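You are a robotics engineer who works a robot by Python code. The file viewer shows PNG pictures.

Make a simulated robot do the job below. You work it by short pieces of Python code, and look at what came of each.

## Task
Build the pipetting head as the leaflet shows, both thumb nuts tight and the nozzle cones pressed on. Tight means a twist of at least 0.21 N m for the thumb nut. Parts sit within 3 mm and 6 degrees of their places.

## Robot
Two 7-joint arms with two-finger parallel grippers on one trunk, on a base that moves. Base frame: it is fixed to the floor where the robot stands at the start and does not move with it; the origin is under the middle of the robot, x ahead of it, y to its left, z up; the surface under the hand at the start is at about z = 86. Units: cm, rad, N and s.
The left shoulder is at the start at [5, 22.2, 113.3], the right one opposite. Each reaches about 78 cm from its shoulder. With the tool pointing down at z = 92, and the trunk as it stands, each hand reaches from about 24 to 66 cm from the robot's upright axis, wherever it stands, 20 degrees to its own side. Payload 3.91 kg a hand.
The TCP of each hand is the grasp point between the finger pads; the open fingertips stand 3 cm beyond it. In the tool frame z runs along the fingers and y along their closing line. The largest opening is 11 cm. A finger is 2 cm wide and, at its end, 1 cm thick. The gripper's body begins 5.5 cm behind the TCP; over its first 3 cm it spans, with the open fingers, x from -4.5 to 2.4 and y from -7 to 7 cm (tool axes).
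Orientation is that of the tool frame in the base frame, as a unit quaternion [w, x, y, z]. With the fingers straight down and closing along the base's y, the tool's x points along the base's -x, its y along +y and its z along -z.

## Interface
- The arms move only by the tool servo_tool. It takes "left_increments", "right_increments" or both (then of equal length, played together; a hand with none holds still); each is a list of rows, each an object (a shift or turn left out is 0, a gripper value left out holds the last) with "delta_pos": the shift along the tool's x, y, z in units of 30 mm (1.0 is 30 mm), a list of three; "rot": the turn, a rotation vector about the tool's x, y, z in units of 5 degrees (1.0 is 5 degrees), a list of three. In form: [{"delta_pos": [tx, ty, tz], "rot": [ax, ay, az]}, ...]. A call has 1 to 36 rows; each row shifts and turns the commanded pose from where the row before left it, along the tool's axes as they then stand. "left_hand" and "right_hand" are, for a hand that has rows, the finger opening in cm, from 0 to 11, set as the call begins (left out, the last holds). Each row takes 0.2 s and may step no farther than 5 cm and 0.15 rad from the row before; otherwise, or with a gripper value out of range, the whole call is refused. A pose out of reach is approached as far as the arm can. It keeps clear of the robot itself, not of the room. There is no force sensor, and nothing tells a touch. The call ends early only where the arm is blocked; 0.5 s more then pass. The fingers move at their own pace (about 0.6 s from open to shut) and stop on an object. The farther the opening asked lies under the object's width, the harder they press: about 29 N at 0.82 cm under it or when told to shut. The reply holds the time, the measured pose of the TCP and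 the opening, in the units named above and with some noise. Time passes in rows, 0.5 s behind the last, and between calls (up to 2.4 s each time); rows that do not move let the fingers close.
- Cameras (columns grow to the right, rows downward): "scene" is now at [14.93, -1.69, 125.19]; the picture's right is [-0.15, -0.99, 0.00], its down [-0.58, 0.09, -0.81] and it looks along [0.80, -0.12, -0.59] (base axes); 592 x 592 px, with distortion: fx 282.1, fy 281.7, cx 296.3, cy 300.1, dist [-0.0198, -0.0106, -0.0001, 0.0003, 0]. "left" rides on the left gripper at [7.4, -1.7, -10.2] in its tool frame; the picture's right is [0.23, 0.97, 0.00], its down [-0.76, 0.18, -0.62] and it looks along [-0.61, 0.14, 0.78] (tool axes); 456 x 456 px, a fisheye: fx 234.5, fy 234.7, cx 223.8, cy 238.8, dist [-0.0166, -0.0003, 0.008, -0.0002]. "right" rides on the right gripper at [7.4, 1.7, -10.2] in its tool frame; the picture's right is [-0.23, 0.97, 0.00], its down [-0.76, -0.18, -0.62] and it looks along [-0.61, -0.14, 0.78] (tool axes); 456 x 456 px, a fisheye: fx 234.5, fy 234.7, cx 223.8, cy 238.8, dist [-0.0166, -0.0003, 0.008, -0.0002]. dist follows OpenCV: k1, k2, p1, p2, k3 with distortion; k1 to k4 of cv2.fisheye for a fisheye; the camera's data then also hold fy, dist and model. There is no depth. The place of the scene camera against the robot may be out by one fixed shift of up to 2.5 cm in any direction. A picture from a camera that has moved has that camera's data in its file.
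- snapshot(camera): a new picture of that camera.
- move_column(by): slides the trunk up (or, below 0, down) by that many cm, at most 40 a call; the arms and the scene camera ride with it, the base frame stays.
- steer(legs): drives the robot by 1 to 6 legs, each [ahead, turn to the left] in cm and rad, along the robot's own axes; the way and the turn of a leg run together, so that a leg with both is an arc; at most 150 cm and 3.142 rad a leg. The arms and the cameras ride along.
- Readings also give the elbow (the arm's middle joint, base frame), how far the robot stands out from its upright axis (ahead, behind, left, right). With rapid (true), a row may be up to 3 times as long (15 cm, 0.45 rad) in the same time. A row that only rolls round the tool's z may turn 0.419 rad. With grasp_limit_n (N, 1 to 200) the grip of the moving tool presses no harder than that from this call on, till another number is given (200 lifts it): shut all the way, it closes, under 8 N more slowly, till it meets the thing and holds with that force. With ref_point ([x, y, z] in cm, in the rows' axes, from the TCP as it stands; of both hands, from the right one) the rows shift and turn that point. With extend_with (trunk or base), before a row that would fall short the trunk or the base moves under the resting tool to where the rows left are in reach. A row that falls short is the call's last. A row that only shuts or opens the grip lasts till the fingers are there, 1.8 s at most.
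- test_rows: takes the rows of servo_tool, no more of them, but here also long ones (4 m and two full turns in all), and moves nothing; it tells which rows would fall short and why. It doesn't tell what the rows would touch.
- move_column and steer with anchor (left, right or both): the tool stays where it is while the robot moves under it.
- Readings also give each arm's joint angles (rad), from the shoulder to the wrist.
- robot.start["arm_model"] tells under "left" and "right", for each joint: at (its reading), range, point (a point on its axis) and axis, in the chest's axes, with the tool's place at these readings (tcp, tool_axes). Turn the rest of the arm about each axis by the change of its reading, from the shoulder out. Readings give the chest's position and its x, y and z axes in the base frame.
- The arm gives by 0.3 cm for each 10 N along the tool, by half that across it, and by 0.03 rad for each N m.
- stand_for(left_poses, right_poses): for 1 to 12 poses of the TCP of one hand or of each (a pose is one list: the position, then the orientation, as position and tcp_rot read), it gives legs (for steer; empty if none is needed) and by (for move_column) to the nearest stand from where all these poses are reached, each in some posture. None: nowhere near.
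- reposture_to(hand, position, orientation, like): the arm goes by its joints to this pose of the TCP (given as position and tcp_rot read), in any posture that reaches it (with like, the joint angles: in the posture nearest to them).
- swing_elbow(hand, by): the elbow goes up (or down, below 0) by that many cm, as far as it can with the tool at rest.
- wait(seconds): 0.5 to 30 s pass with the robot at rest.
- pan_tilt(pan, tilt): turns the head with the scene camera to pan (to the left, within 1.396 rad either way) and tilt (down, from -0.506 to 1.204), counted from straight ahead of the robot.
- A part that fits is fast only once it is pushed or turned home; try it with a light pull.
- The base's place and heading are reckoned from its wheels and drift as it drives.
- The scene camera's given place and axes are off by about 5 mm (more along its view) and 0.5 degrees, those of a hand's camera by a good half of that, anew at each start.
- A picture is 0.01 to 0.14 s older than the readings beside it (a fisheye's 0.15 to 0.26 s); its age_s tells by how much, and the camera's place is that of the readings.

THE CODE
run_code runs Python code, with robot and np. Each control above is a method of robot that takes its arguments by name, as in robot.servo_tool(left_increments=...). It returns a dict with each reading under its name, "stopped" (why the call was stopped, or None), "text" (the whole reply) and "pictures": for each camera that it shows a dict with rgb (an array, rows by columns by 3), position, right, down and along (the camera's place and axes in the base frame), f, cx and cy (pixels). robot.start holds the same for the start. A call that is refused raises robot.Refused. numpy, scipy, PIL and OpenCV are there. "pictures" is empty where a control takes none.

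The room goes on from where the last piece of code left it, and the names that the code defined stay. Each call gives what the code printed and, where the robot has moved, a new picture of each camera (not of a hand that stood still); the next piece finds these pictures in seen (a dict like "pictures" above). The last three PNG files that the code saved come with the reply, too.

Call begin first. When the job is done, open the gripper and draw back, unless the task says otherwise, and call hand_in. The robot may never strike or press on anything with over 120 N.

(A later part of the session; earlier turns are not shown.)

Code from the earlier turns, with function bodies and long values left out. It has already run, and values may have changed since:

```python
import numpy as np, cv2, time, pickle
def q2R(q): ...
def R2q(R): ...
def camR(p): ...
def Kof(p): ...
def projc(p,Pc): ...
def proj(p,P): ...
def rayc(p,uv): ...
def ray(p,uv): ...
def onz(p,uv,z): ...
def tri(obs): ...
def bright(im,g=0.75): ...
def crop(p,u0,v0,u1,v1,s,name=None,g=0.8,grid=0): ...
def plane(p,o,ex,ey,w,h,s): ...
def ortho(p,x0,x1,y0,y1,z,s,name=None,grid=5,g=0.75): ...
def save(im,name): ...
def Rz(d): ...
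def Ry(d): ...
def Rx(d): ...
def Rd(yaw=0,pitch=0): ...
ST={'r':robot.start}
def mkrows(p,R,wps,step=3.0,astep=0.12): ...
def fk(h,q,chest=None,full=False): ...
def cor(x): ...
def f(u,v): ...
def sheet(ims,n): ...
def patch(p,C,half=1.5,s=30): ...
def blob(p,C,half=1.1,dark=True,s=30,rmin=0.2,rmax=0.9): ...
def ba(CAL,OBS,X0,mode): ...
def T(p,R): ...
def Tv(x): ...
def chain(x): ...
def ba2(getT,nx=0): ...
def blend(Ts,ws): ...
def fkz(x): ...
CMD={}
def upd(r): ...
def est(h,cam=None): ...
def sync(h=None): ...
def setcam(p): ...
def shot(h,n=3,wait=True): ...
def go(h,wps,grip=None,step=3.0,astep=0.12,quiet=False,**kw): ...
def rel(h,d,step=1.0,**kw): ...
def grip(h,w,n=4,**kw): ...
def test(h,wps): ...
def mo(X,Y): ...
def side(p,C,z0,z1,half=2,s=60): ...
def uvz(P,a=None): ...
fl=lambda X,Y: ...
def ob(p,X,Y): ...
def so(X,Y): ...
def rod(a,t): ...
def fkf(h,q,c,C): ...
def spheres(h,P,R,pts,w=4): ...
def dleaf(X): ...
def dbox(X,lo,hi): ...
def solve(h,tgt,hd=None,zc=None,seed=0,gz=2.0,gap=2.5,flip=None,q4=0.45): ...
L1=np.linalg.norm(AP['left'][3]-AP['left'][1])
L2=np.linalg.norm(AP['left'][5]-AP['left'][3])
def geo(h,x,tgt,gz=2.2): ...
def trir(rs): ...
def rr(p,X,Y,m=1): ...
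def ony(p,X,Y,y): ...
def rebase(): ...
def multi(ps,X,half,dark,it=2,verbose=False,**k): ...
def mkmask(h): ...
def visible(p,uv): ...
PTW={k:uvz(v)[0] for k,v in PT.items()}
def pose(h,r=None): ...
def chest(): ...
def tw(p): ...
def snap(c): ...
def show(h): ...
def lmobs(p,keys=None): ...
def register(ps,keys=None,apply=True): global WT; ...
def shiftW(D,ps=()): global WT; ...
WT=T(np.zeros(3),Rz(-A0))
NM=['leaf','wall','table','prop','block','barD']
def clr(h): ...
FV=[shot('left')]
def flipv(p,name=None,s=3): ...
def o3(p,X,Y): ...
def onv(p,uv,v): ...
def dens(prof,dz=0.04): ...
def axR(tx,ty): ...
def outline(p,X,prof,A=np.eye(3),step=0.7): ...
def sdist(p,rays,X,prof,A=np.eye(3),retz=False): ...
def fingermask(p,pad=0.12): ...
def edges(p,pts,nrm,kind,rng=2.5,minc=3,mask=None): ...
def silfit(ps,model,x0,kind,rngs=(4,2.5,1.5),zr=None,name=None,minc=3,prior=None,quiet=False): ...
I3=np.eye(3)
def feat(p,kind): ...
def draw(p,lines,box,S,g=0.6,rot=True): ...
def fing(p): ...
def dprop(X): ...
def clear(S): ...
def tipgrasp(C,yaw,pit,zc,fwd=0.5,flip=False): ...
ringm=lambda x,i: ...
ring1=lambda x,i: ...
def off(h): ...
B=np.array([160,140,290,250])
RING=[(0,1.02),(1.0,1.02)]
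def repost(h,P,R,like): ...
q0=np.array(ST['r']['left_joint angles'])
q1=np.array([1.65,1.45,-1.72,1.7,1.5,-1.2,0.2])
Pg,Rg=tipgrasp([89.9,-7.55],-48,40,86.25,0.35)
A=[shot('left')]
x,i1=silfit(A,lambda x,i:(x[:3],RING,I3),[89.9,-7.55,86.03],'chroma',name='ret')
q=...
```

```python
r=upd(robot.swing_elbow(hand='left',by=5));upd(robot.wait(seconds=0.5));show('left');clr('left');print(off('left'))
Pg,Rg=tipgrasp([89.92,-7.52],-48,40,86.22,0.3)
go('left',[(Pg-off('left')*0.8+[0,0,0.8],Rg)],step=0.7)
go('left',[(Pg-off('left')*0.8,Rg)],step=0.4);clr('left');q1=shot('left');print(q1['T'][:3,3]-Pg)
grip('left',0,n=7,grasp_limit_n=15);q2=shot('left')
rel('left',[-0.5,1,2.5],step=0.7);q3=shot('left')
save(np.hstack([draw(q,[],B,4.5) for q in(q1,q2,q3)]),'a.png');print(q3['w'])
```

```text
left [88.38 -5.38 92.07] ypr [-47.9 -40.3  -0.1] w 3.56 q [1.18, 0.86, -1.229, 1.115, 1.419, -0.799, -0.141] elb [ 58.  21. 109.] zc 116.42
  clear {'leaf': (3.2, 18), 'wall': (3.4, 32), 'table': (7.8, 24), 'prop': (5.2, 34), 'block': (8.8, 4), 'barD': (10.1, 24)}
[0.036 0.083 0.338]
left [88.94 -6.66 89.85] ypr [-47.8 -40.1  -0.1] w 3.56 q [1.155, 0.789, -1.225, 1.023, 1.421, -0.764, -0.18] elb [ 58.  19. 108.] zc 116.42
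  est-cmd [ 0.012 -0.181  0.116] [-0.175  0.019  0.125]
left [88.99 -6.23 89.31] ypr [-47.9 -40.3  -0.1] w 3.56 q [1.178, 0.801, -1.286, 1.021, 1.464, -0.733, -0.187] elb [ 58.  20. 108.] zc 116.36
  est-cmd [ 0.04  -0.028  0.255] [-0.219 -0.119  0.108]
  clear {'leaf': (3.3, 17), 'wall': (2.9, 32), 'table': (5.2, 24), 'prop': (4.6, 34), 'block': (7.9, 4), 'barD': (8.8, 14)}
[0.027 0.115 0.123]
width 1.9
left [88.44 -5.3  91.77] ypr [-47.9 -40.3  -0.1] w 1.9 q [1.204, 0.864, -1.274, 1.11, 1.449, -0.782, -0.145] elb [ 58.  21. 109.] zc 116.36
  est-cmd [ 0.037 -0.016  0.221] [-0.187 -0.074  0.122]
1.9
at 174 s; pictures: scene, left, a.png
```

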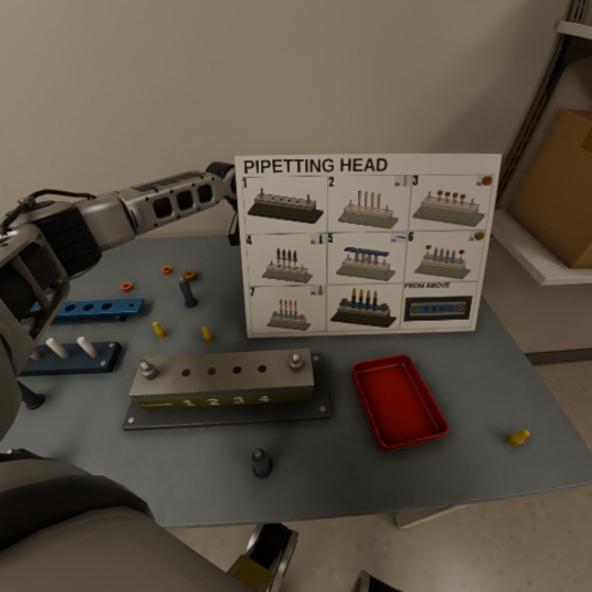

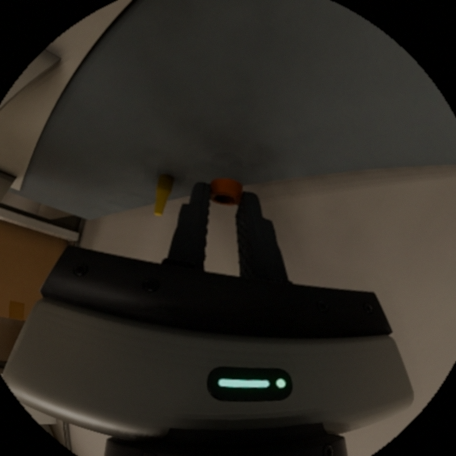

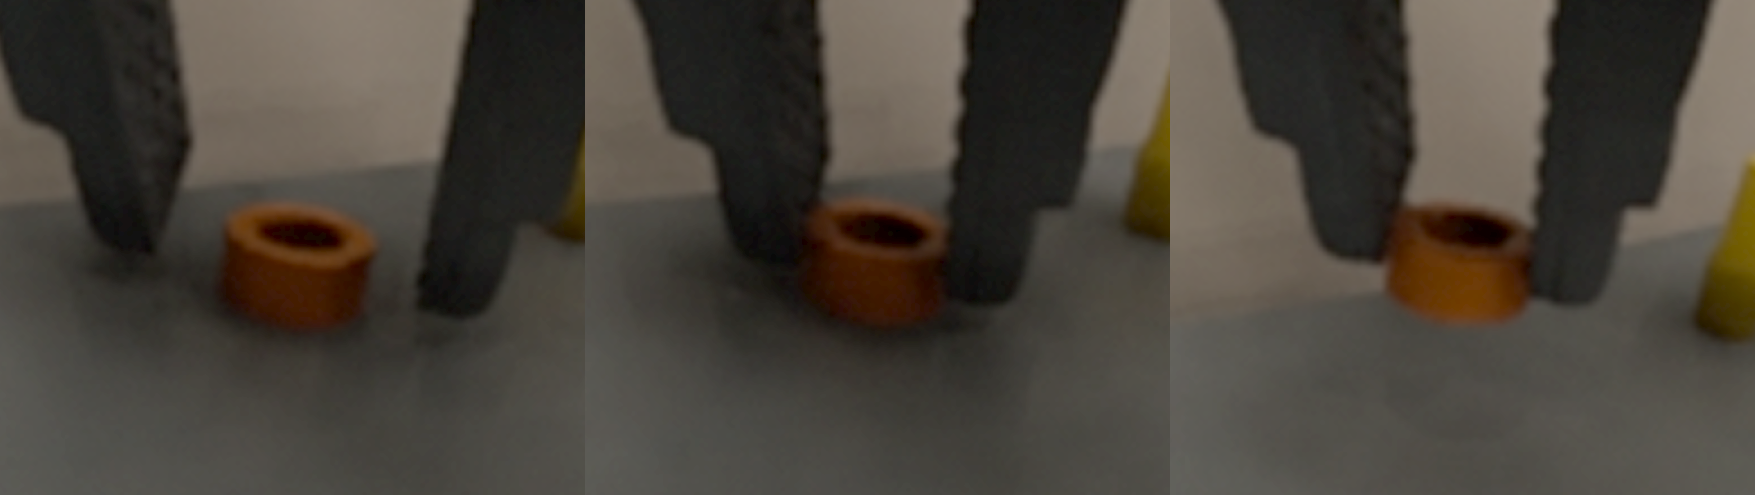

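```python
Pp,Rp=tipgrasp([80.5,26.5],-15,40,86.3,0.3)
go('left',[([86,2,95],Rg),([84,12,98],Rd(-40,40))],step=1.5);clr('left')
go('left',[(Pp+[0,0,7],Rp)],step=2)
go('left',[(Pp+[0,0,1.2],Rp)],step=1.5);clr('left')
go('left',[(Pp-off('left')*0.8,Rp)],step=0.4);q1=shot('left');print(q1['T'][:3,3]-Pp)
grip('left',3.6,n=4)
rel('left',[0,0,4],step=1.0);q=shot('left');flipv(q,'a.png')
x=silfit([q],lambda x,i:(np.r_[x[:2],86.03],RING,I3),[80.5,26.5],'chroma');PTW['ringD']=np.r_[x,86.03]
```

```text
left [84.03 11.94 98.09] ypr [-39.9 -40.2  -0.4] w 1.9 q [1.126, 1.405, -1.173, 1.513, 1.59, -0.829, -0.129] elb [ 50.  35. 114.] zc 116.36
  est-cmd [ 0.001 -0.086  0.12 ] [-0.302  0.065 -0.193]
  clear {'leaf': (9.0, 27), 'wall': (8.6, 32), 'table': (14.1, 24), 'prop': (16.8, 26), 'block': (15.6, 1), 'barD': (7.7, 24)}
left [78.94 26.8  96.35] ypr [-14.8 -40.   -0.5] w 1.9 q [1.007, 1.798, -1.297, 1.717, 1.461, -0.595, 0.297] elb [ 41.  40. 119.] zc 116.0
  est-cmd [-0.168 -0.026  0.122] [-0.333  0.002 -0.063]
left [79.11 26.92 90.37] ypr [-14.8 -40.   -0.5] w 1.9 q [0.93, 1.723, -1.398, 1.655, 1.367, -0.422, 0.379] elb [ 43.  39. 118.] zc 116.01
  est-cmd [-0.02   0.006 -0.049] [-0.42  -0.037 -0.139]
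  clear {'leaf': (20.6, 27), 'wall': (16.1, 32), 'table': (6.3, 24), 'prop': (24.0, 0), 'block': (15.9, 24), 'barD': (7.4, 34)}
left [79.12 26.91 89.31] ypr [-14.8 -40.   -0.5] w 1.9 q [0.916, 1.703, -1.412, 1.637, 1.34, -0.398, 0.403] elb [ 44.  39. 117.] zc 116.01
  est-cmd [0.038 0.011 0.041] [-0.292 -0.002 -0.086]
[ 0.039 -0.034 -0.078]
width 3.6
left [79.08 26.87 93.41] ypr [-14.8 -40.   -0.5] w 3.6 q [0.949, 1.763, -1.335, 1.684, 1.424, -0.504, 0.328] elb [ 42.  40. 119.] zc 116.01
  est-cmd [-0.027  0.125  0.11 ] [-0.251  0.054 -0.053]
fit [80.607 26.455] n [132] med 0.018
at 185 s; pictures: scene, left, a.png
```

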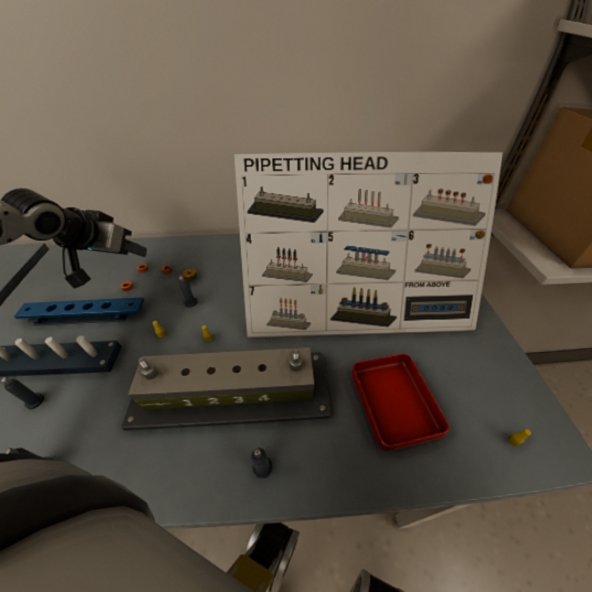

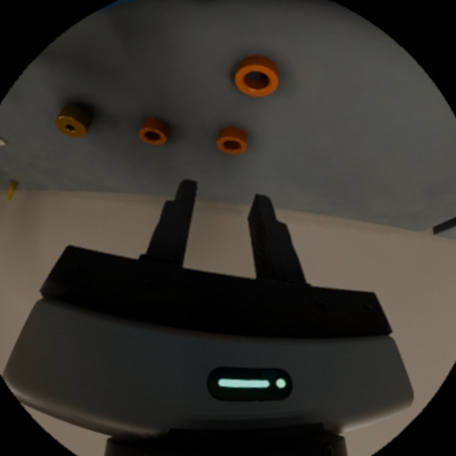

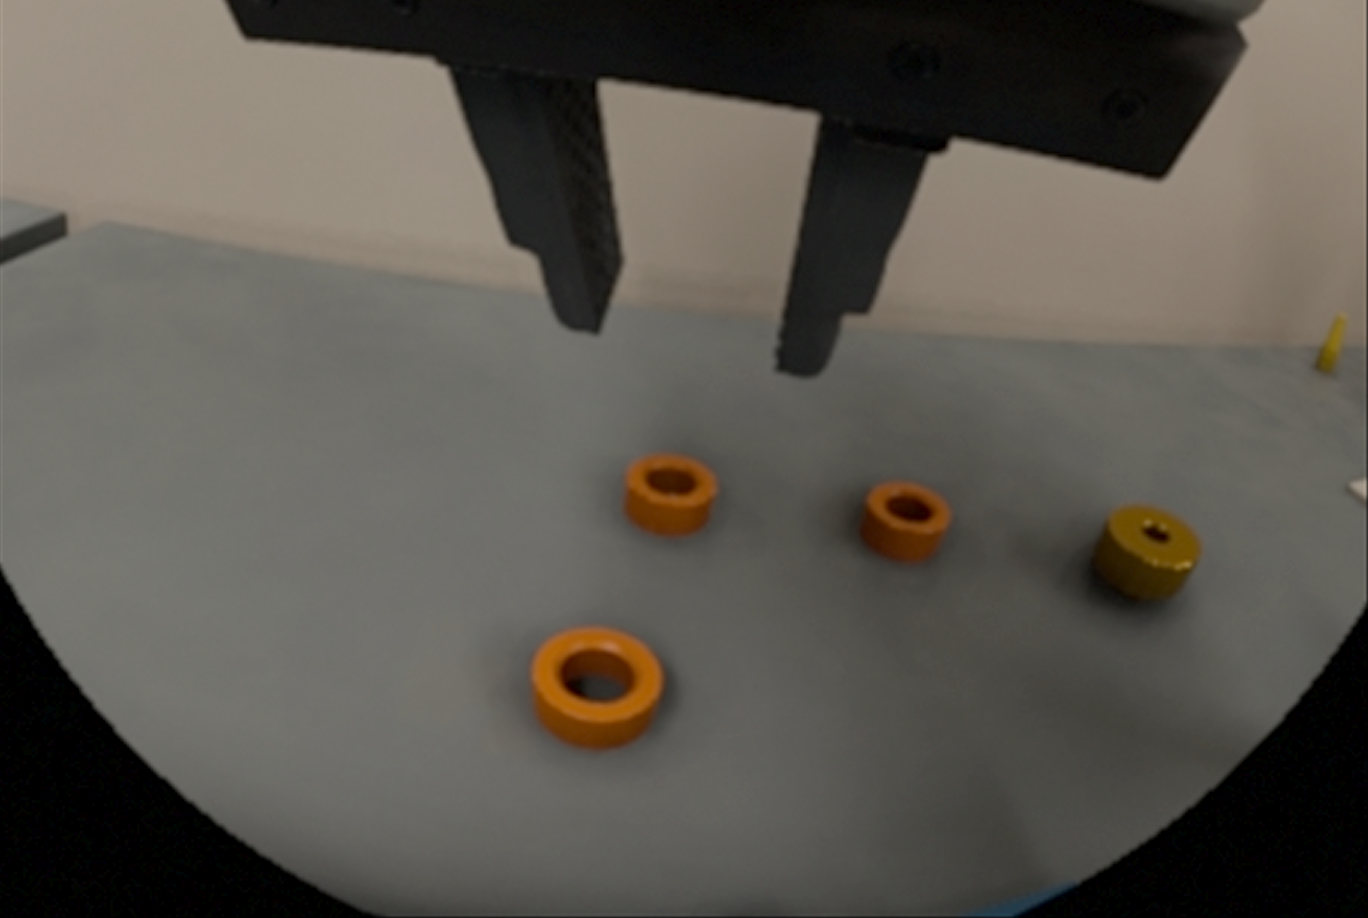

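```python
def geo2(P,R,S,sw):
    W=P-19*R[:,2];S=np.array(S,float);d=np.linalg.norm(W-S)
    if d>57.5:return None
    a=(L1**2-L2**2+d*d)/(2*d);r=np.sqrt(L1**2-a*a);n=(W-S)/d
    e1=np.cross([0,0,1],n);e1/=np.linalg.norm(e1);e2=np.cross(n,e1)
    pts=np.zeros((7,3));pts[1]=S;pts[3]=S+a*n+r*(np.cos(sw)*e1+np.sin(sw)*e2);pts[5]=W
    c=clear(spheres('left',P,R,pts)).reshape(len(NM),-1).min(1);return d,c
for S in([30.1,12.4,115],[32.4,11.1,115]):
  for pit in(40,45,50):
    for yaw in(-55,-60,-65):
        P,R=tipgrasp([90,-14.3],yaw,pit,86.3,0.1);g=geo2(P,R,S,0.1)
        if g:print(S[0],pit,yaw,round(g[0],1),g[1][:4].round(1))
```

```text
30.1 40 -55 55.6 [-1.   1.9  5.1  4.1]
30.1 40 -60 56.4 [-0.6  1.4  5.1  4.7]
30.1 40 -65 57.2 [-0.7  0.9  5.1  5.1]
30.1 45 -55 54.8 [0.2 2.4 3.9 3.7]
30.1 45 -60 55.6 [0.6 1.8 3.9 4.1]
30.1 45 -65 56.6 [0.8 1.2 3.9 4.6]
30.1 50 -55 54.1 [1.1 2.9 2.6 3. ]
30.1 50 -60 55.0 [1.7 2.2 2.6 3.5]
30.1 50 -65 56.1 [2.  1.6 2.6 4. ]
32.4 40 -55 53.1 [0.2 1.9 5.1 4.1]
32.4 40 -60 53.9 [0.7 1.4 5.1 4.7]
32.4 40 -65 54.7 [1.1 0.9 5.1 5.1]
32.4 45 -55 52.3 [1.1 2.4 3.9 3.7]
32.4 45 -60 53.1 [1.7 1.8 3.9 4.1]
32.4 45 -65 54.1 [2.2 1.2 3.9 4.6]
32.4 50 -55 51.6 [1.9 2.9 2.6 3. ]
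32.4 50 -60 52.6 [2.6 2.2 2.6 3.5]
32.4 50 -65 53.6 [3.2 1.6 2.6 4. ]
at 185 s; pictures: none, as the robot has not moved
```

```python
Pg,Rg=tipgrasp([90,-14.3],-61,50,86.3,0.1);print(Pg)
go('left',[([81,20,99],Rd(-35,42)),([85,4,97],Rd(-58,48))],step=2);clr('left')
go('left',[(Pg+[-2.5,8,4],Rg)],step=1.5,grip=3.2);clr('left')
def swivel(h):
    P,R,pts=fkf(h,ST['r'][h+'_joint angles'],*chest());n=pts[5]-pts[1];n/=np.linalg.norm(n);e1=np.cross([0,0,1],n);e1/=np.linalg.norm(e1);e2=np.cross(n,e1);d=pts[3]-pts[1];return np.arctan2(d@e2,d@e1*(1 if h=='left' else -1))
print('swivel',swivel('left'))
test('left',[(Pg,Rg)])
A=[shot('left')];flipv(A[-1],'a.png')
print(geo2(Pg,Rg,[30.1,12.4,116],swivel('left')))
```

```text
[ 89.149 -12.765  88.994]
left [84.98  4.1  97.07] ypr [-58.1 -48.    0.1] w 3.6 q [1.175, 1.241, -1.246, 1.365, 1.892, -0.745, -0.6] elb [ 53.  31. 113.] zc 116.05
  est-cmd [0.022 0.159 0.084] [ 0.042 -0.049 -0.062]
  clear {'leaf': (6.2, 27), 'wall': (6.4, 32), 'table': (11.2, 24), 'prop': (12.0, 26), 'block': (13.5, 2), 'barD': (6.2, 24)}
left [86.64 -4.7  92.95] ypr [-60.6 -50.4  -0.3] w 3.16 q [1.14, 0.976, -1.243, 1.183, 1.838, -0.66, -0.625] elb [ 56.  25. 109.] zc 116.05
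  est-cmd [ 0.049  0.056 -0.022] [-0.424 -0.082  0.172]
  clear {'leaf': (6.5, 19), 'wall': (4.6, 32), 'table': (6.5, 24), 'prop': (5.8, 34), 'block': (9.7, 4), 'barD': (8.2, 24)}
swivel -0.10167289973665748
every row is in reach
(np.float64(55.46785333781528), array([1.748, 2.111, 2.585, 3.582, 6.802, 7.406]))
at 190 s; pictures: scene, left, a.png
```

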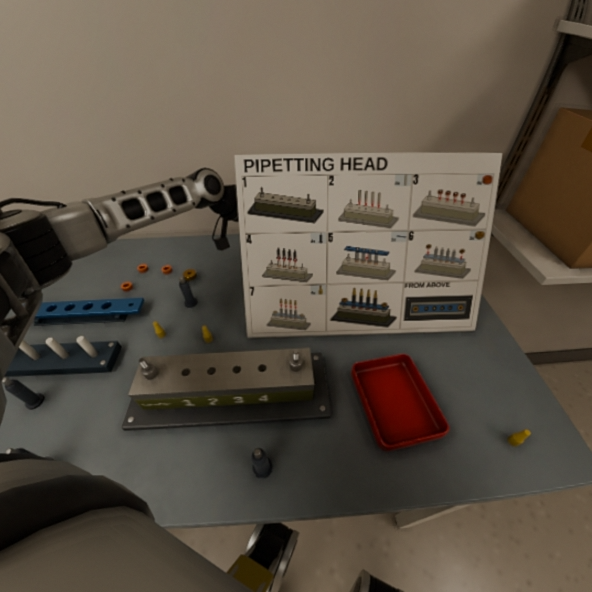

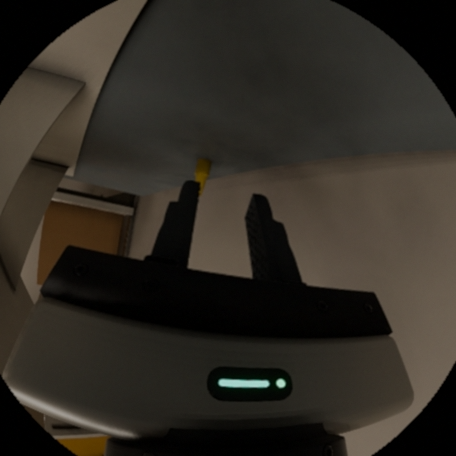

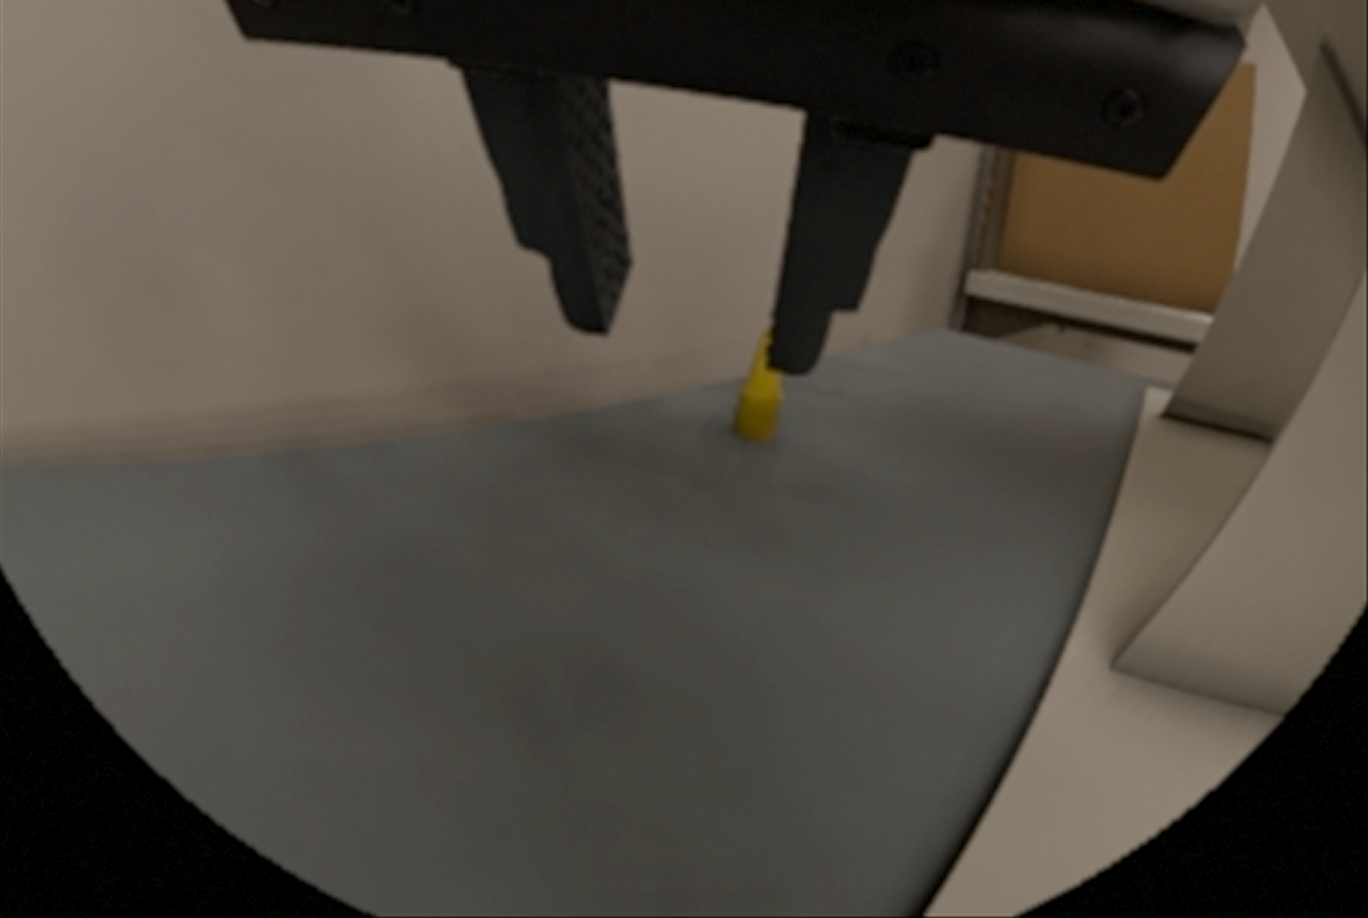

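```python
d=Rz(-61)@[1,0,0]
go('left',[(Pg-4*d+[0,0,1.5],Rg)],step=1.0);clr('left');A.append(shot('left'))
conem=lambda x,i:(np.r_[x[:2],86.03],[(0,x[2]),(x[3],x[2]),(x[3],x[4]),(x[5],x[6])],I3)
x,im=silfit([A[-1],A[0],FV[1],q3],conem,[90,-14.3,0.66,1.3,0.6,3.5,0.3],'chroma',name='ret');save(sheet(im,4),'a.png')
CONE=[(0,x[2]),(x[3],x[2]),(x[3],x[4]),(x[5],x[6])]
for q in[A[-1],A[0],FV[1],q3]:silfit([q],lambda x,i:(x[:3],CONE,I3),np.r_[x[:2],86.03],'chroma')
```

```text
left [87.2  -9.33 90.62] ypr [-60.5 -50.5  -0.4] w 3.16 q [1.136, 0.831, -1.257, 1.066, 1.785, -0.62, -0.606] elb [ 57.  21. 108.] zc 116.05
  est-cmd [0.021 0.049 0.123] [-0.408 -0.135  0.21 ]
  clear {'leaf': (4.0, 17), 'wall': (4.1, 32), 'table': (4.1, 24), 'prop': (2.9, 34), 'block': (7.3, 4), 'barD': (7.6, 14)}
fit [ 89.964 -14.138   0.641   1.323   0.583   3.513   0.326] n [163, 80, 86, 140] med 0.033
fit [ 89.985 -14.07   86.044] n [167] med 0.013
fit [ 89.89  -13.972  86.041] n [81] med 0.009
fit [ 89.91  -14.011  86.146] n [85] med 0.021
fit [ 90.158 -14.53   85.92 ] n [140] med 0.017
at 192 s; pictures: scene, left, a.png
```

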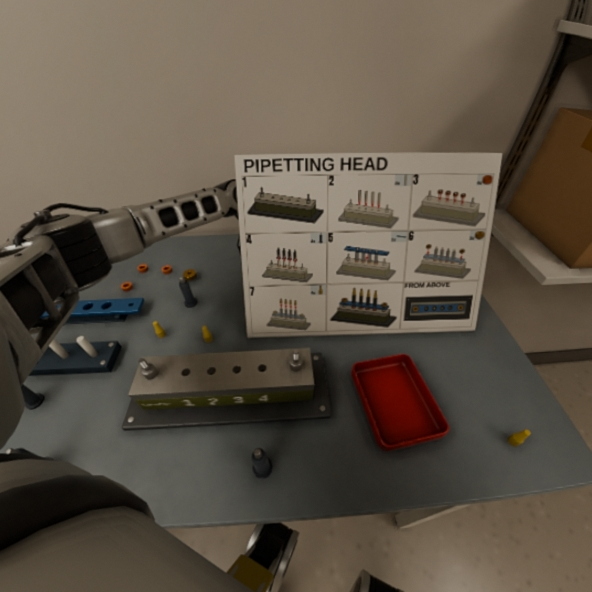

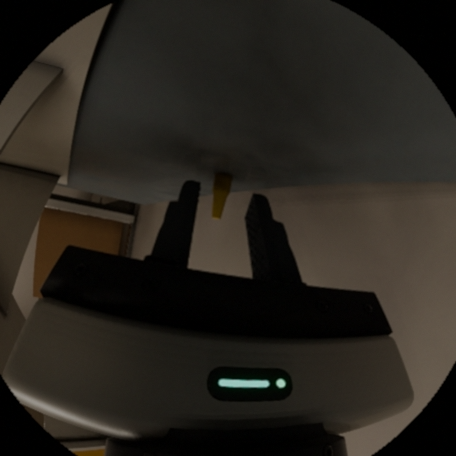

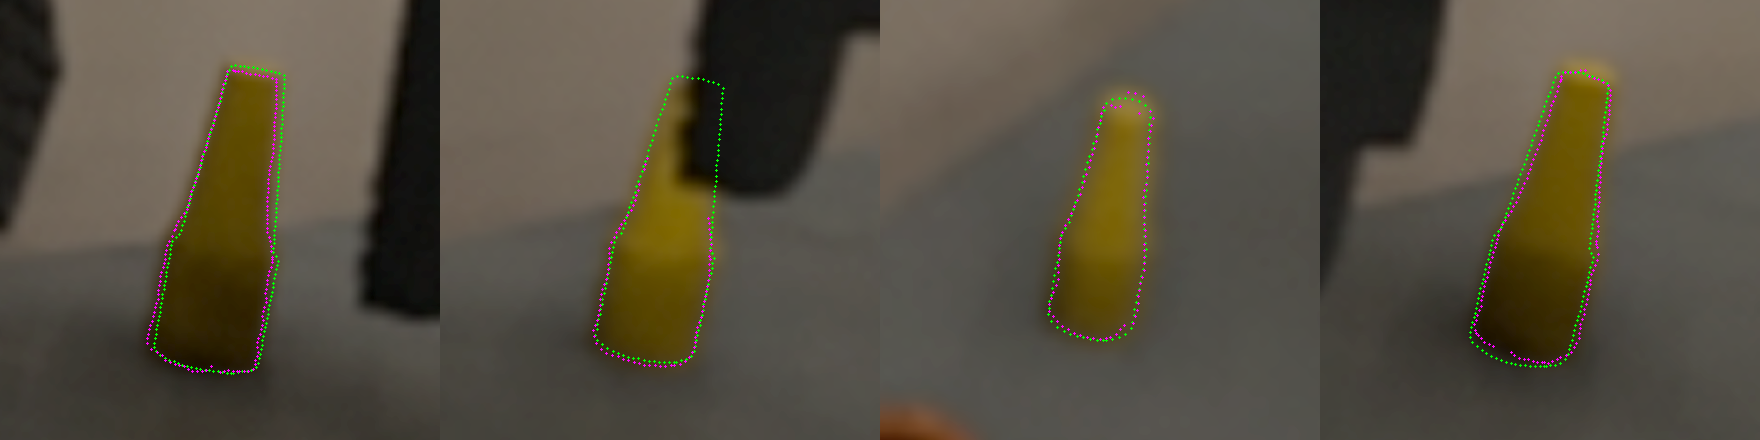

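```python
Pg,Rg=tipgrasp([90.02,-14.17],-61,50,86.28,0.0)
go('left',[(Pg-off('left')*0.6-1.5*d+[0,0,0.3],Rg)],step=0.7);clr('left');q0=shot('left')
x=silfit([q0],lambda x,i:(x[:3],CONE,I3),[90,-14.15,86.03],'chroma')
x=silfit([q0,A[-1],FV[1],q3],lambda x,i:(x[:3],CONE,I3),[90,-14.15,86.03],'chroma')
go('left',[(Pg-off('left')*0.6,Rg)],step=0.5);clr('left');q1=shot('left');print(q1['T'][:3,3]-Pg)
x=silfit([q1],lambda x,i:(x[:3],CONE,I3),[90,-14.15,86.03],'chroma')
print('in tool',(x+[0,0,0.8]-q1['T'][:3,3])@q1['T'][:3,:3])
save(np.hstack([draw(q,[],B,4.5) for q in(q0,q1)]),'a.png')
```

```text
left [ 88.59 -11.49  89.46] ypr [-60.6 -50.5  -0.4] w 3.16 q [1.138, 0.709, -1.227, 0.895, 1.81, -0.637, -0.693] elb [ 58.  17. 107.] zc 116.05
  est-cmd [0.15  0.037 0.226] [-0.484 -0.018  0.242]
  clear {'leaf': (2.9, 15), 'wall': (2.7, 32), 'table': (2.9, 24), 'prop': (3.3, 35), 'block': (5.9, 5), 'barD': (6.9, 10)}
fit [ 89.728 -13.743  86.063] n [156] med 0.013
fit [ 89.949 -14.11   86.051] n [154, 165, 86, 140] med 0.029
left [ 89.13 -12.93  89.06] ypr [-60.7 -50.3  -0.1] w 3.16 q [1.148, 0.639, -1.213, 0.799, 1.817, -0.649, -0.737] elb [ 58.  15. 107.] zc 116.05
  est-cmd [ 0.069 -0.077  0.186] [-0.338 -0.053  0.211]
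  clear {'leaf': (1.8, 14), 'wall': (2.0, 32), 'table': (2.5, 24), 'prop': (3.6, 35), 'block': (5.7, 5), 'barD': (6.7, 10)}
[ 0.027 -0.114  0.059]
fit [ 89.872 -13.983  86.089] n [138] med 0.013
in tool [ 0.82  -0.007  2.373]
at 196 s; pictures: scene, left, a.png
```

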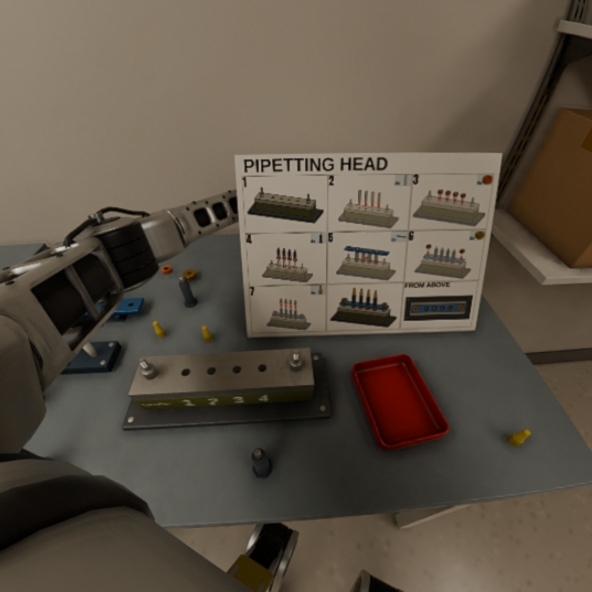

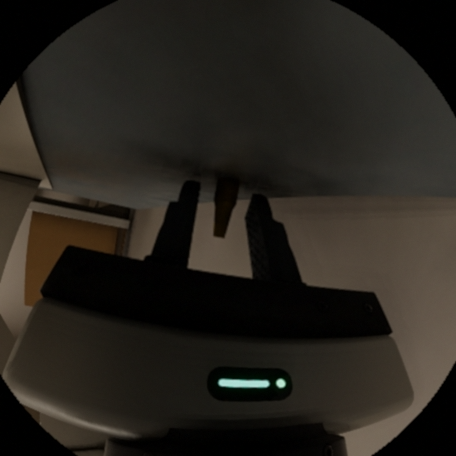

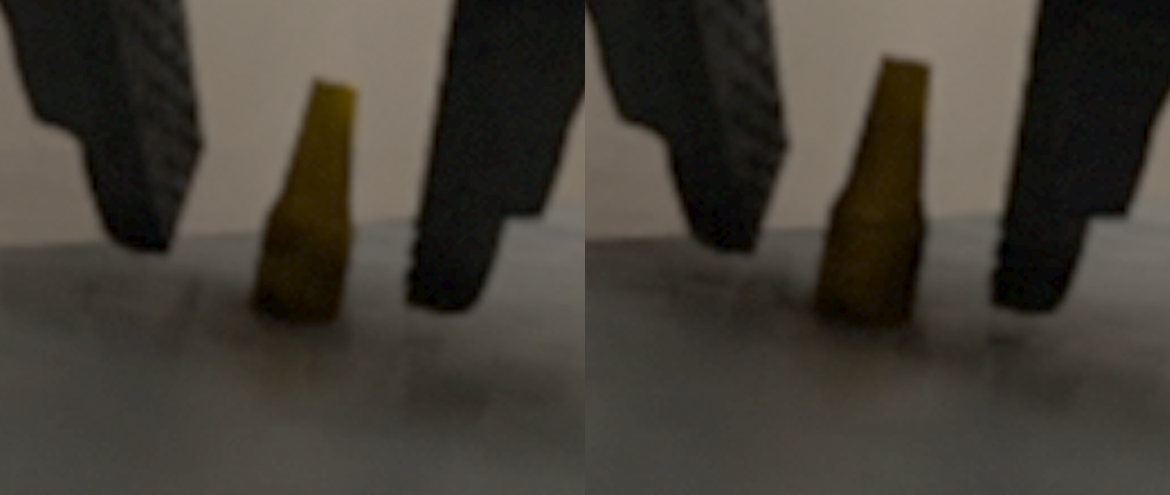

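```python
rel('left',-0.12*d,quiet=True)
grip('left',0,n=8,grasp_limit_n=12);q2=shot('left')
rel('left',-0.8*d+[0,0.5,1.2],step=0.4);q3=shot('left')
save(np.hstack([draw(q,[],B,4.5) for q in(q1,q2,q3)]),'a.png');print(q3['w'])
```

```text
width 1.37
left [ 88.75 -11.45  90.15] ypr [-60.6 -50.4  -0.3] w 1.37 q [1.159, 0.71, -1.253, 0.89, 1.831, -0.637, -0.698] elb [ 58.  17. 108.] zc 116.28
  est-cmd [ 0.099 -0.012  0.083] [-0.41  -0.125  0.174]
1.37
at 201 s; pictures: scene, left, a.png
```

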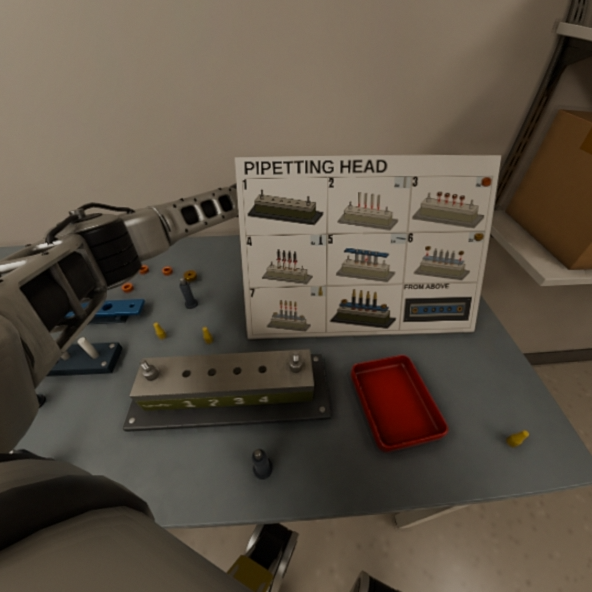

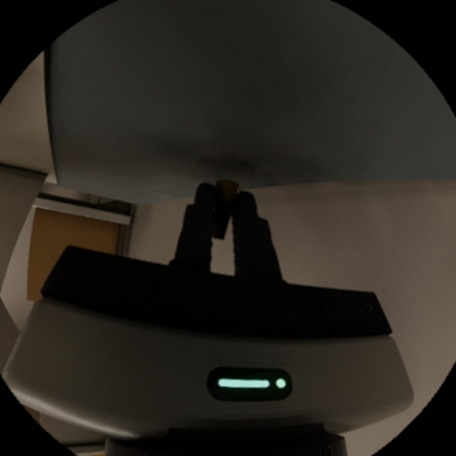

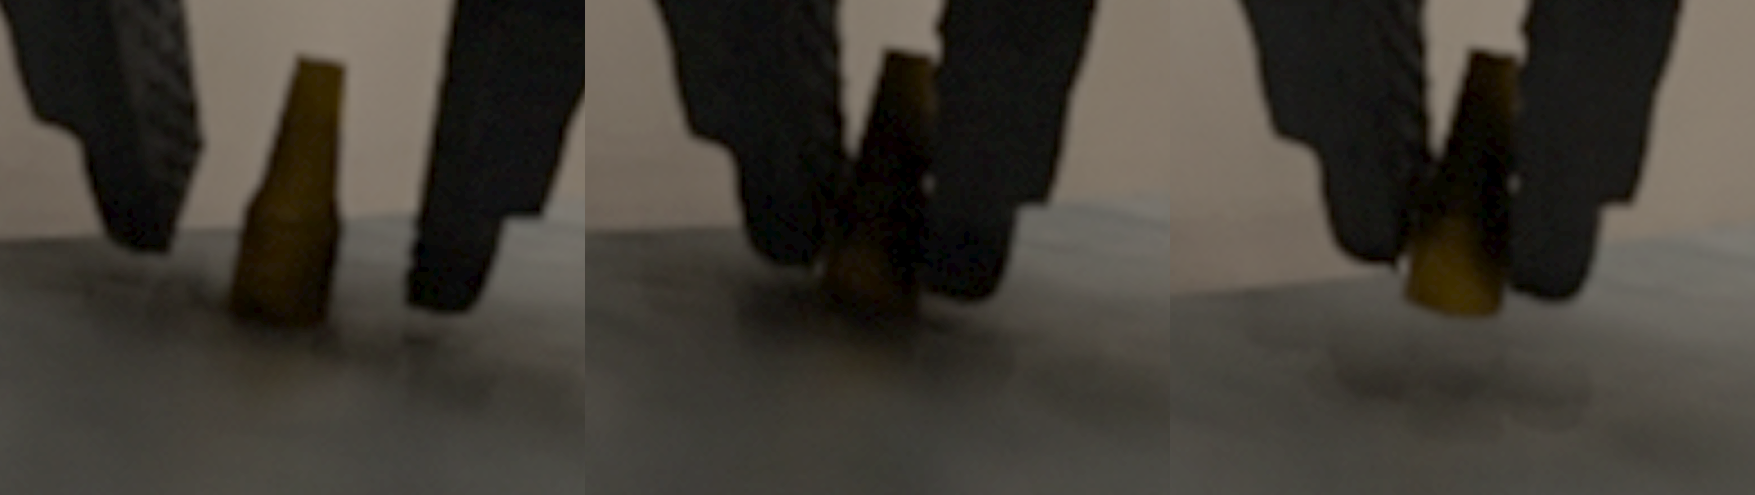

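```python
print(q2['T'][:3,3],q2['cmd'][0],q1['T'][:3,3])
Pp,Rp=tipgrasp([82,6],-78,50,86.28,0.0)
go('left',[([86.5,-5,93],Rg),([84,4,94],Rd(-70,50)),(Pp+[0,0,3.5],Rp)],step=1.2);clr('left')
go('left',[(Pp+[0,0,0.8],Rp)],step=0.7);o1=off('left')
go('left',[(Pp+[0,0,0.4]-o1*[0,0,1],Rp)],step=0.3);q0=shot('left');print(q0['T'][:3,3]-Pp)
save(np.hstack([draw(q,[],B,4.5) for q in(q2,q0)]),'a.png')
```

```text
[ 89.171 -12.724  88.933] [ 89.086 -12.624  88.841] [ 89.244 -12.836  89.033]
left [81.51  7.45 92.43] ypr [-78.1 -50.5   0.4] w 1.37 q [0.92, 1.237, -1.072, 1.194, 2.281, -0.96, -1.288] elb [ 52.  32. 110.] zc 116.3
  est-cmd [-0.039 -0.179 -0.052] [-0.425 -0.277  0.112]
  clear {'leaf': (10.1, 26), 'wall': (8.1, 32), 'table': (5.9, 24), 'prop': (16.2, 26), 'block': (12.7, 2), 'barD': (4.2, 34)}
left [81.59  7.58 89.88] ypr [-78.  -50.5   0.3] w 1.37 q [0.866, 1.204, -1.061, 1.147, 2.306, -0.941, -1.353] elb [ 52.  31. 109.] zc 116.3
  est-cmd [-0.025 -0.039  0.096] [-0.488 -0.251  0.143]
left [81.71  7.5  89.17] ypr [-78.  -50.5   0.2] w 1.37 q [0.86, 1.19, -1.059, 1.131, 2.306, -0.939, -1.365] elb [ 52.  31. 109.] zc 116.3
  est-cmd [ 0.09  -0.173 -0.061] [-0.489 -0.273  0.065]
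[ 0.091 -0.179  0.235]
at 208 s; pictures: scene, left, a.png
```

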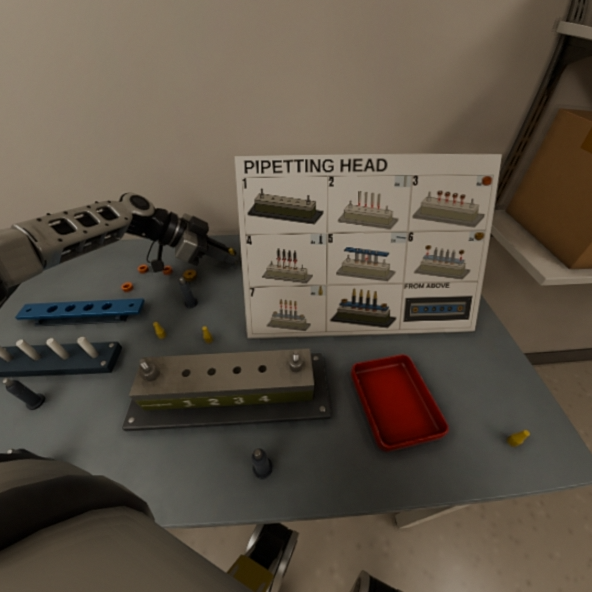

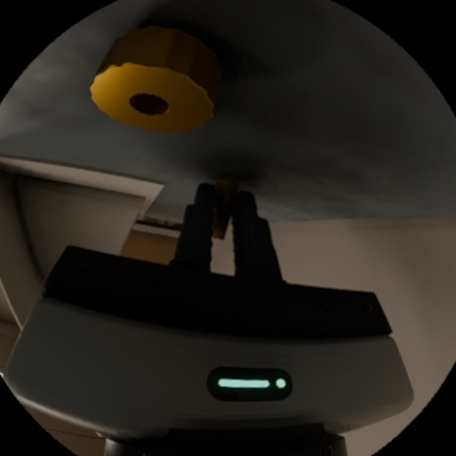

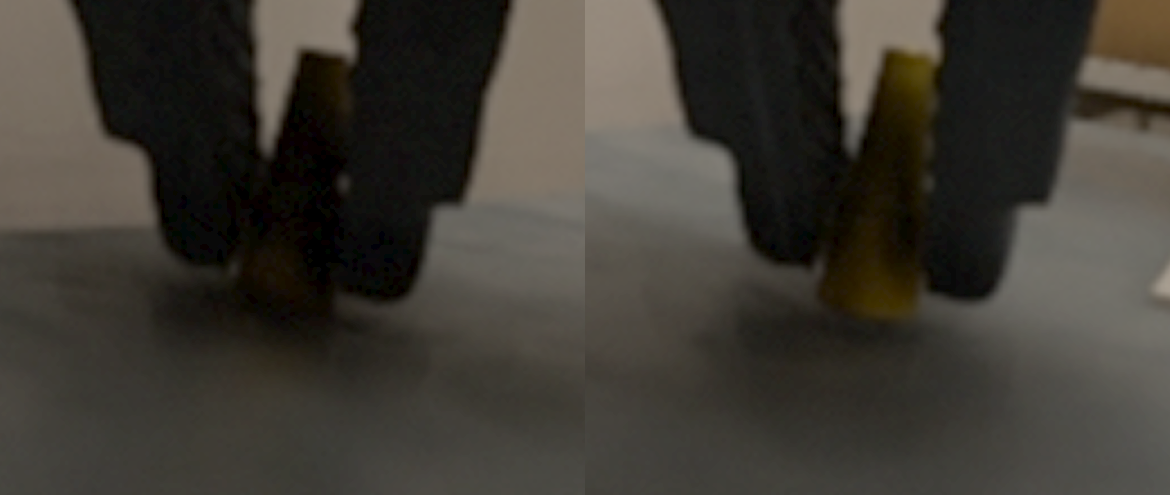

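```python
rel('left',[0,0,-0.33],step=0.12);q1=shot('left');print(q1['T'][:3,3]-Pp)
grip('left',1.75,n=3,grasp_limit_n=6);q2=shot('left')
grip('left',3.2,n=3,grasp_limit_n=12)
d=Rz(-78)@[1,0,0]
rel('left',-1.5*d+[0,0,4],step=0.8);q3=shot('left')
save(np.hstack([draw(q,[],B,4.5) for q in(q1,q2,q3)]),'a.png')
x=silfit([q3],lambda x,i:(np.r_[x[:2],86.03],CONE,I3),[82,6],'chroma');PTW['coneD']=np.r_[x,86.03]
```

```text
left [81.72  7.51 88.98] ypr [-78.  -50.5   0.2] w 1.37 q [0.853, 1.187, -1.058, 1.124, 2.309, -0.937, -1.372] elb [ 52.  31. 109.] zc 116.3
  est-cmd [ 0.093 -0.072  0.031] [-0.431 -0.219  0.169]
[ 0.091 -0.101 -0.027]
width 1.74
width 3.2
left [81.53  9.12 93.01] ypr [-78.1 -50.4   0.3] w 3.2 q [0.888, 1.265, -1.028, 1.19, 2.292, -0.991, -1.306] elb [ 52.  32. 111.] zc 116.3
  est-cmd [ 0.202 -0.034  0.052] [-0.45  -0.27   0.187]
fit [82.052  5.875] n [177] med 0.023
at 214 s; pictures: scene, left, a.png
```

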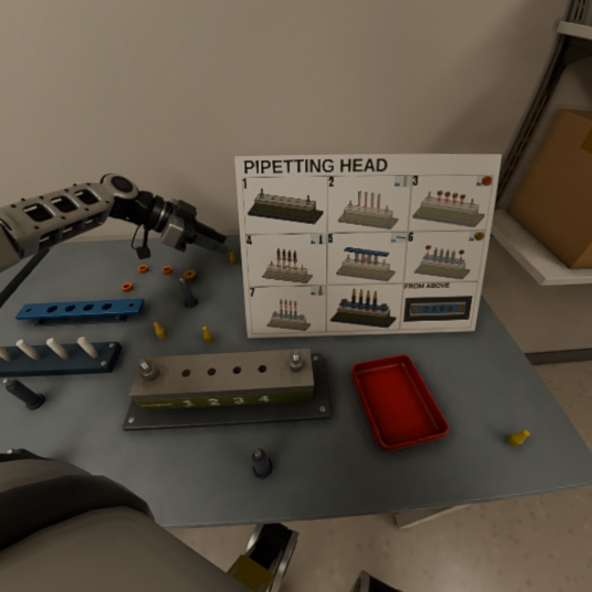

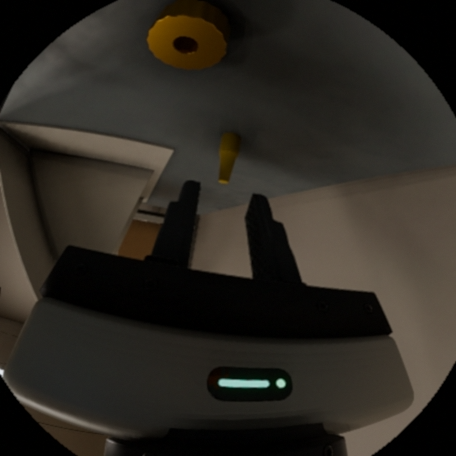

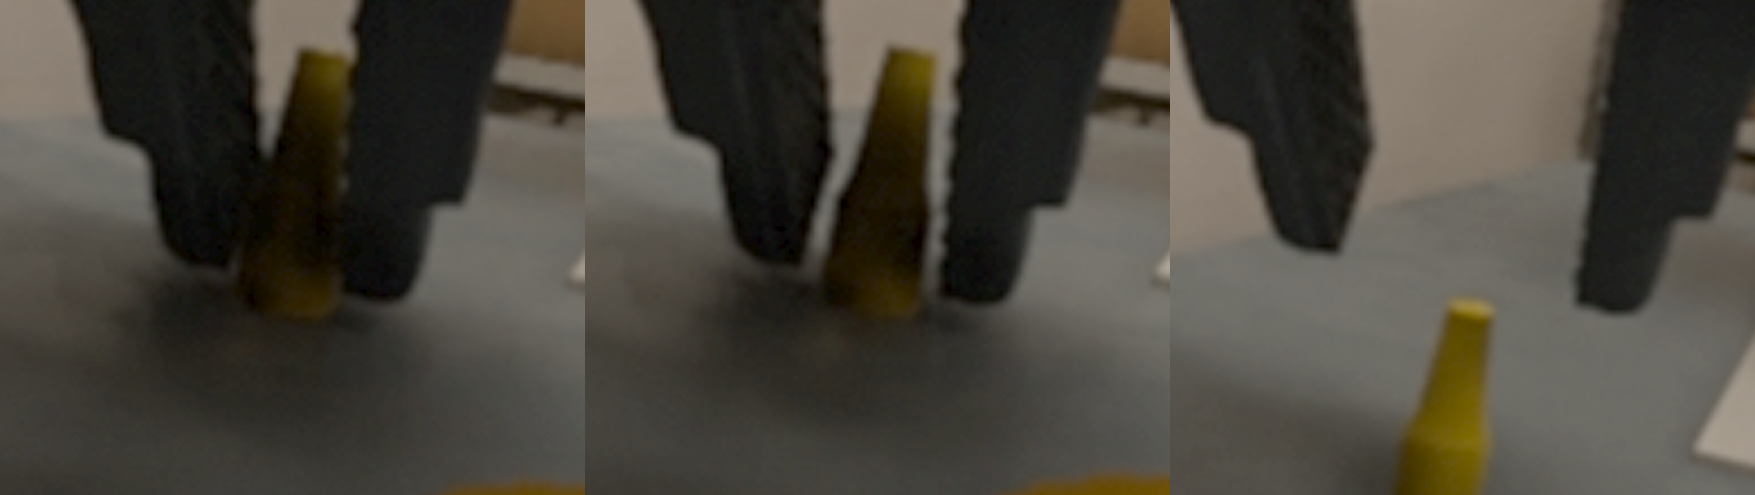

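```python
go('left',[([81,10,99],Rd(-60,30)),([81,7,96],Rd(-45,0))],step=1.5);clr('left');A=[shot('left')]
go('left',[([82.05,5.9,93.5],Rd(-45,0))],step=1.0);clr('left');A.append(shot('left'))
CONE=[(0,0.67),(1.3,0.67),(1.55,0.52),(3.5,0.31)]
x,im=silfit(A+[q3],lambda x,i:(x[:3],CONE,I3),PTW['coneD'],'chroma',name='ret');save(sheet(im,3),'a.png')
x=silfit(A[-1:],lambda x,i:(np.r_[x[:2],86.03],CONE,I3),x[:2],'chroma')
```

```text
left [81.16  7.05 95.97] ypr [-44.7  -0.4  -0.2] w 3.2 q [1.337, 0.956, -1.237, 1.155, 1.393, -1.641, -0.101] elb [ 57.  24. 113.] zc 116.76
  est-cmd [ 0.129  0.045 -0.07 ] [-0.286 -0.096  0.164]
  clear {'leaf': (4.5, 35), 'wall': (7.3, 32), 'table': (16.3, 40), 'prop': (9.6, 26), 'block': (12.6, 4), 'barD': (12.0, 24)}
left [82.05  6.05 93.38] ypr [-44.9  -0.4  -0.2] w 3.2 q [1.306, 0.897, -1.244, 1.068, 1.374, -1.588, -0.129] elb [ 58.  22. 112.] zc 116.76
  est-cmd [ 0.031  0.156 -0.115] [-0.376 -0.136  0.131]
  clear {'leaf': (4.4, 19), 'wall': (6.3, 32), 'table': (13.9, 40), 'prop': (9.0, 26), 'block': (11.5, 4), 'barD': (10.1, 24)}
fit [82.077  5.829 86.075] n [97, 102, 174] med 0.020
fit [82.084  5.807] n [109] med 0.025
at 218 s; pictures: scene, left, a.png
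```

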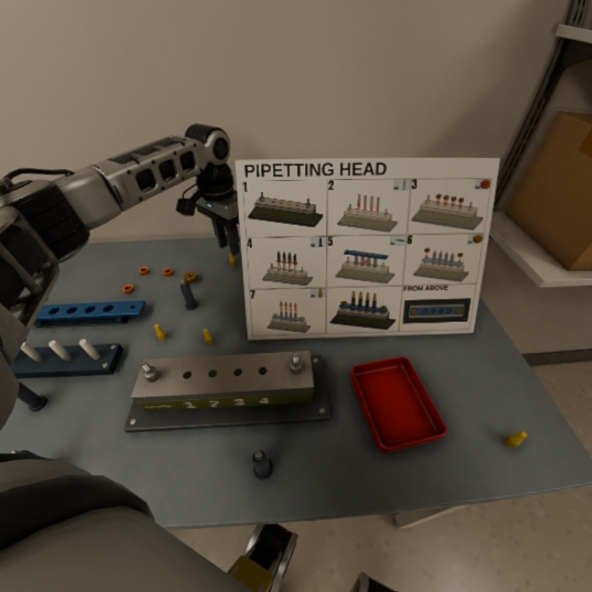

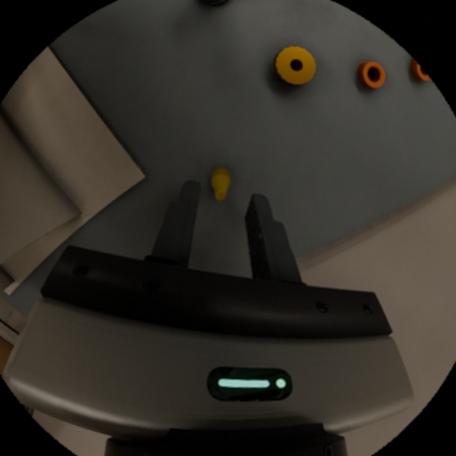

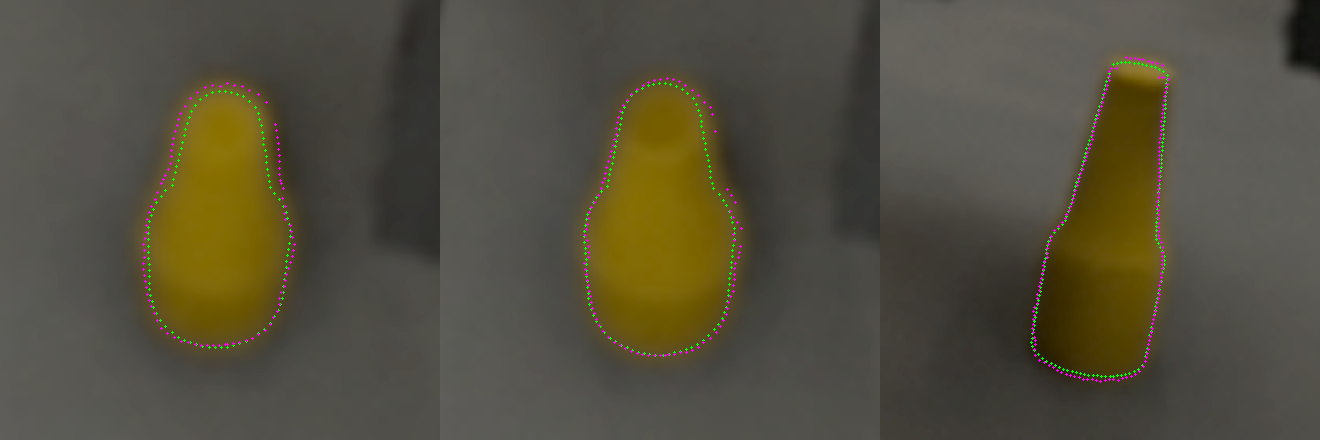

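```python
ZT=86.04
def offm(h,n=1): return off(h)
Pg=np.array([82.08,5.82,ZT+3.22]);Rg=Rd(-45,0)
o=off('left')
go('left',[(Pg-o*0.7+[0,0,1],Rg)],step=0.8,quiet=True);o=0.5*(o+off('left'))
go('left',[(Pg-o,Rg)],step=0.4);q1=shot('left');print(q1['T'][:3,3]-Pg)
grip('left',0,n=8,grasp_limit_n=12);q2=shot('left');zc=CMD['left'][0][2]
rel('left',[0,0,6],step=1.0,quiet=True)
go('left',[([73.5,20.5,95.5],Rd(-20,0))],step=1.5,quiet=True)
go('left',[([73.5,20.5,zc+0.8],None)],step=1.0);q3=shot('left')
dz=q3['T'][2,3]-(q1['T'][2,3]+q2['T'][2,3])/2;print(dz)
rel('left',[0,0,-(0.5*dz+0.5*0.8)-0.03],step=0.2);q4=shot('left');print(q4['T'][2,3],q2['T'][2,3],q4['w'])
grip('left',1.75,n=3,grasp_limit_n=6);grip('left',3.2,n=3,grasp_limit_n=12)
rel('left',[0,0,5],step=0.8);q5=shot('left')
save(np.hstack([draw(q,[],B,3.5) for q in(q1,q2,q4,q5)]),'a.png')
x=silfit([q5],lambda x,i:(np.r_[x[:2],ZT],CONE,I3),[73.5,20.5],'chroma');PTW['coneD']=np.r_[x,ZT]
```

```text
left [82.09  5.63 89.36] ypr [-44.9  -0.3  -0.1] w 3.2 q [1.232, 0.864, -1.246, 1.021, 1.356, -1.506, -0.141] elb [ 58.  21. 111.] zc 116.76
  est-cmd [ 0.116  0.004 -0.024] [-0.302 -0.103  0.217]
[ 0.018 -0.168  0.092]
width 1.34
left [73.34 20.6  90.  ] ypr [-19.9   0.1  -0.1] w 1.34 q [1.077, 1.438, -1.262, 1.548, 1.515, -1.389, 0.267] elb [ 49.  35. 114.] zc 116.55
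  est-cmd [-0.123  0.012 -0.167] [-0.142  0.142  0.003]
0.6762140879243503
left [73.5  20.56 89.3 ] ypr [-19.9   0.1  -0.1] w 1.34 q [1.066, 1.429, -1.265, 1.534, 1.513, -1.374, 0.264] elb [ 49.  35. 114.] zc 116.55
  est-cmd [ 0.041  0.004 -0.071] [-0.184  0.137  0.1  ]
89.31341217930733 89.35178662638387 1.34
width 1.77
width 3.17
left [73.5  20.45 94.42] ypr [-20.1  -0.1  -0.2] w 3.17 q [1.138, 1.454, -1.192, 1.567, 1.525, -1.518, 0.269] elb [ 49.  35. 115.] zc 116.55
  est-cmd [ 0.08  -0.052  0.023] [-0.19   0.031  0.032]
fit [73.461 20.488] n [102] med 0.018
at 237 s; pictures: scene, left, a.png
```

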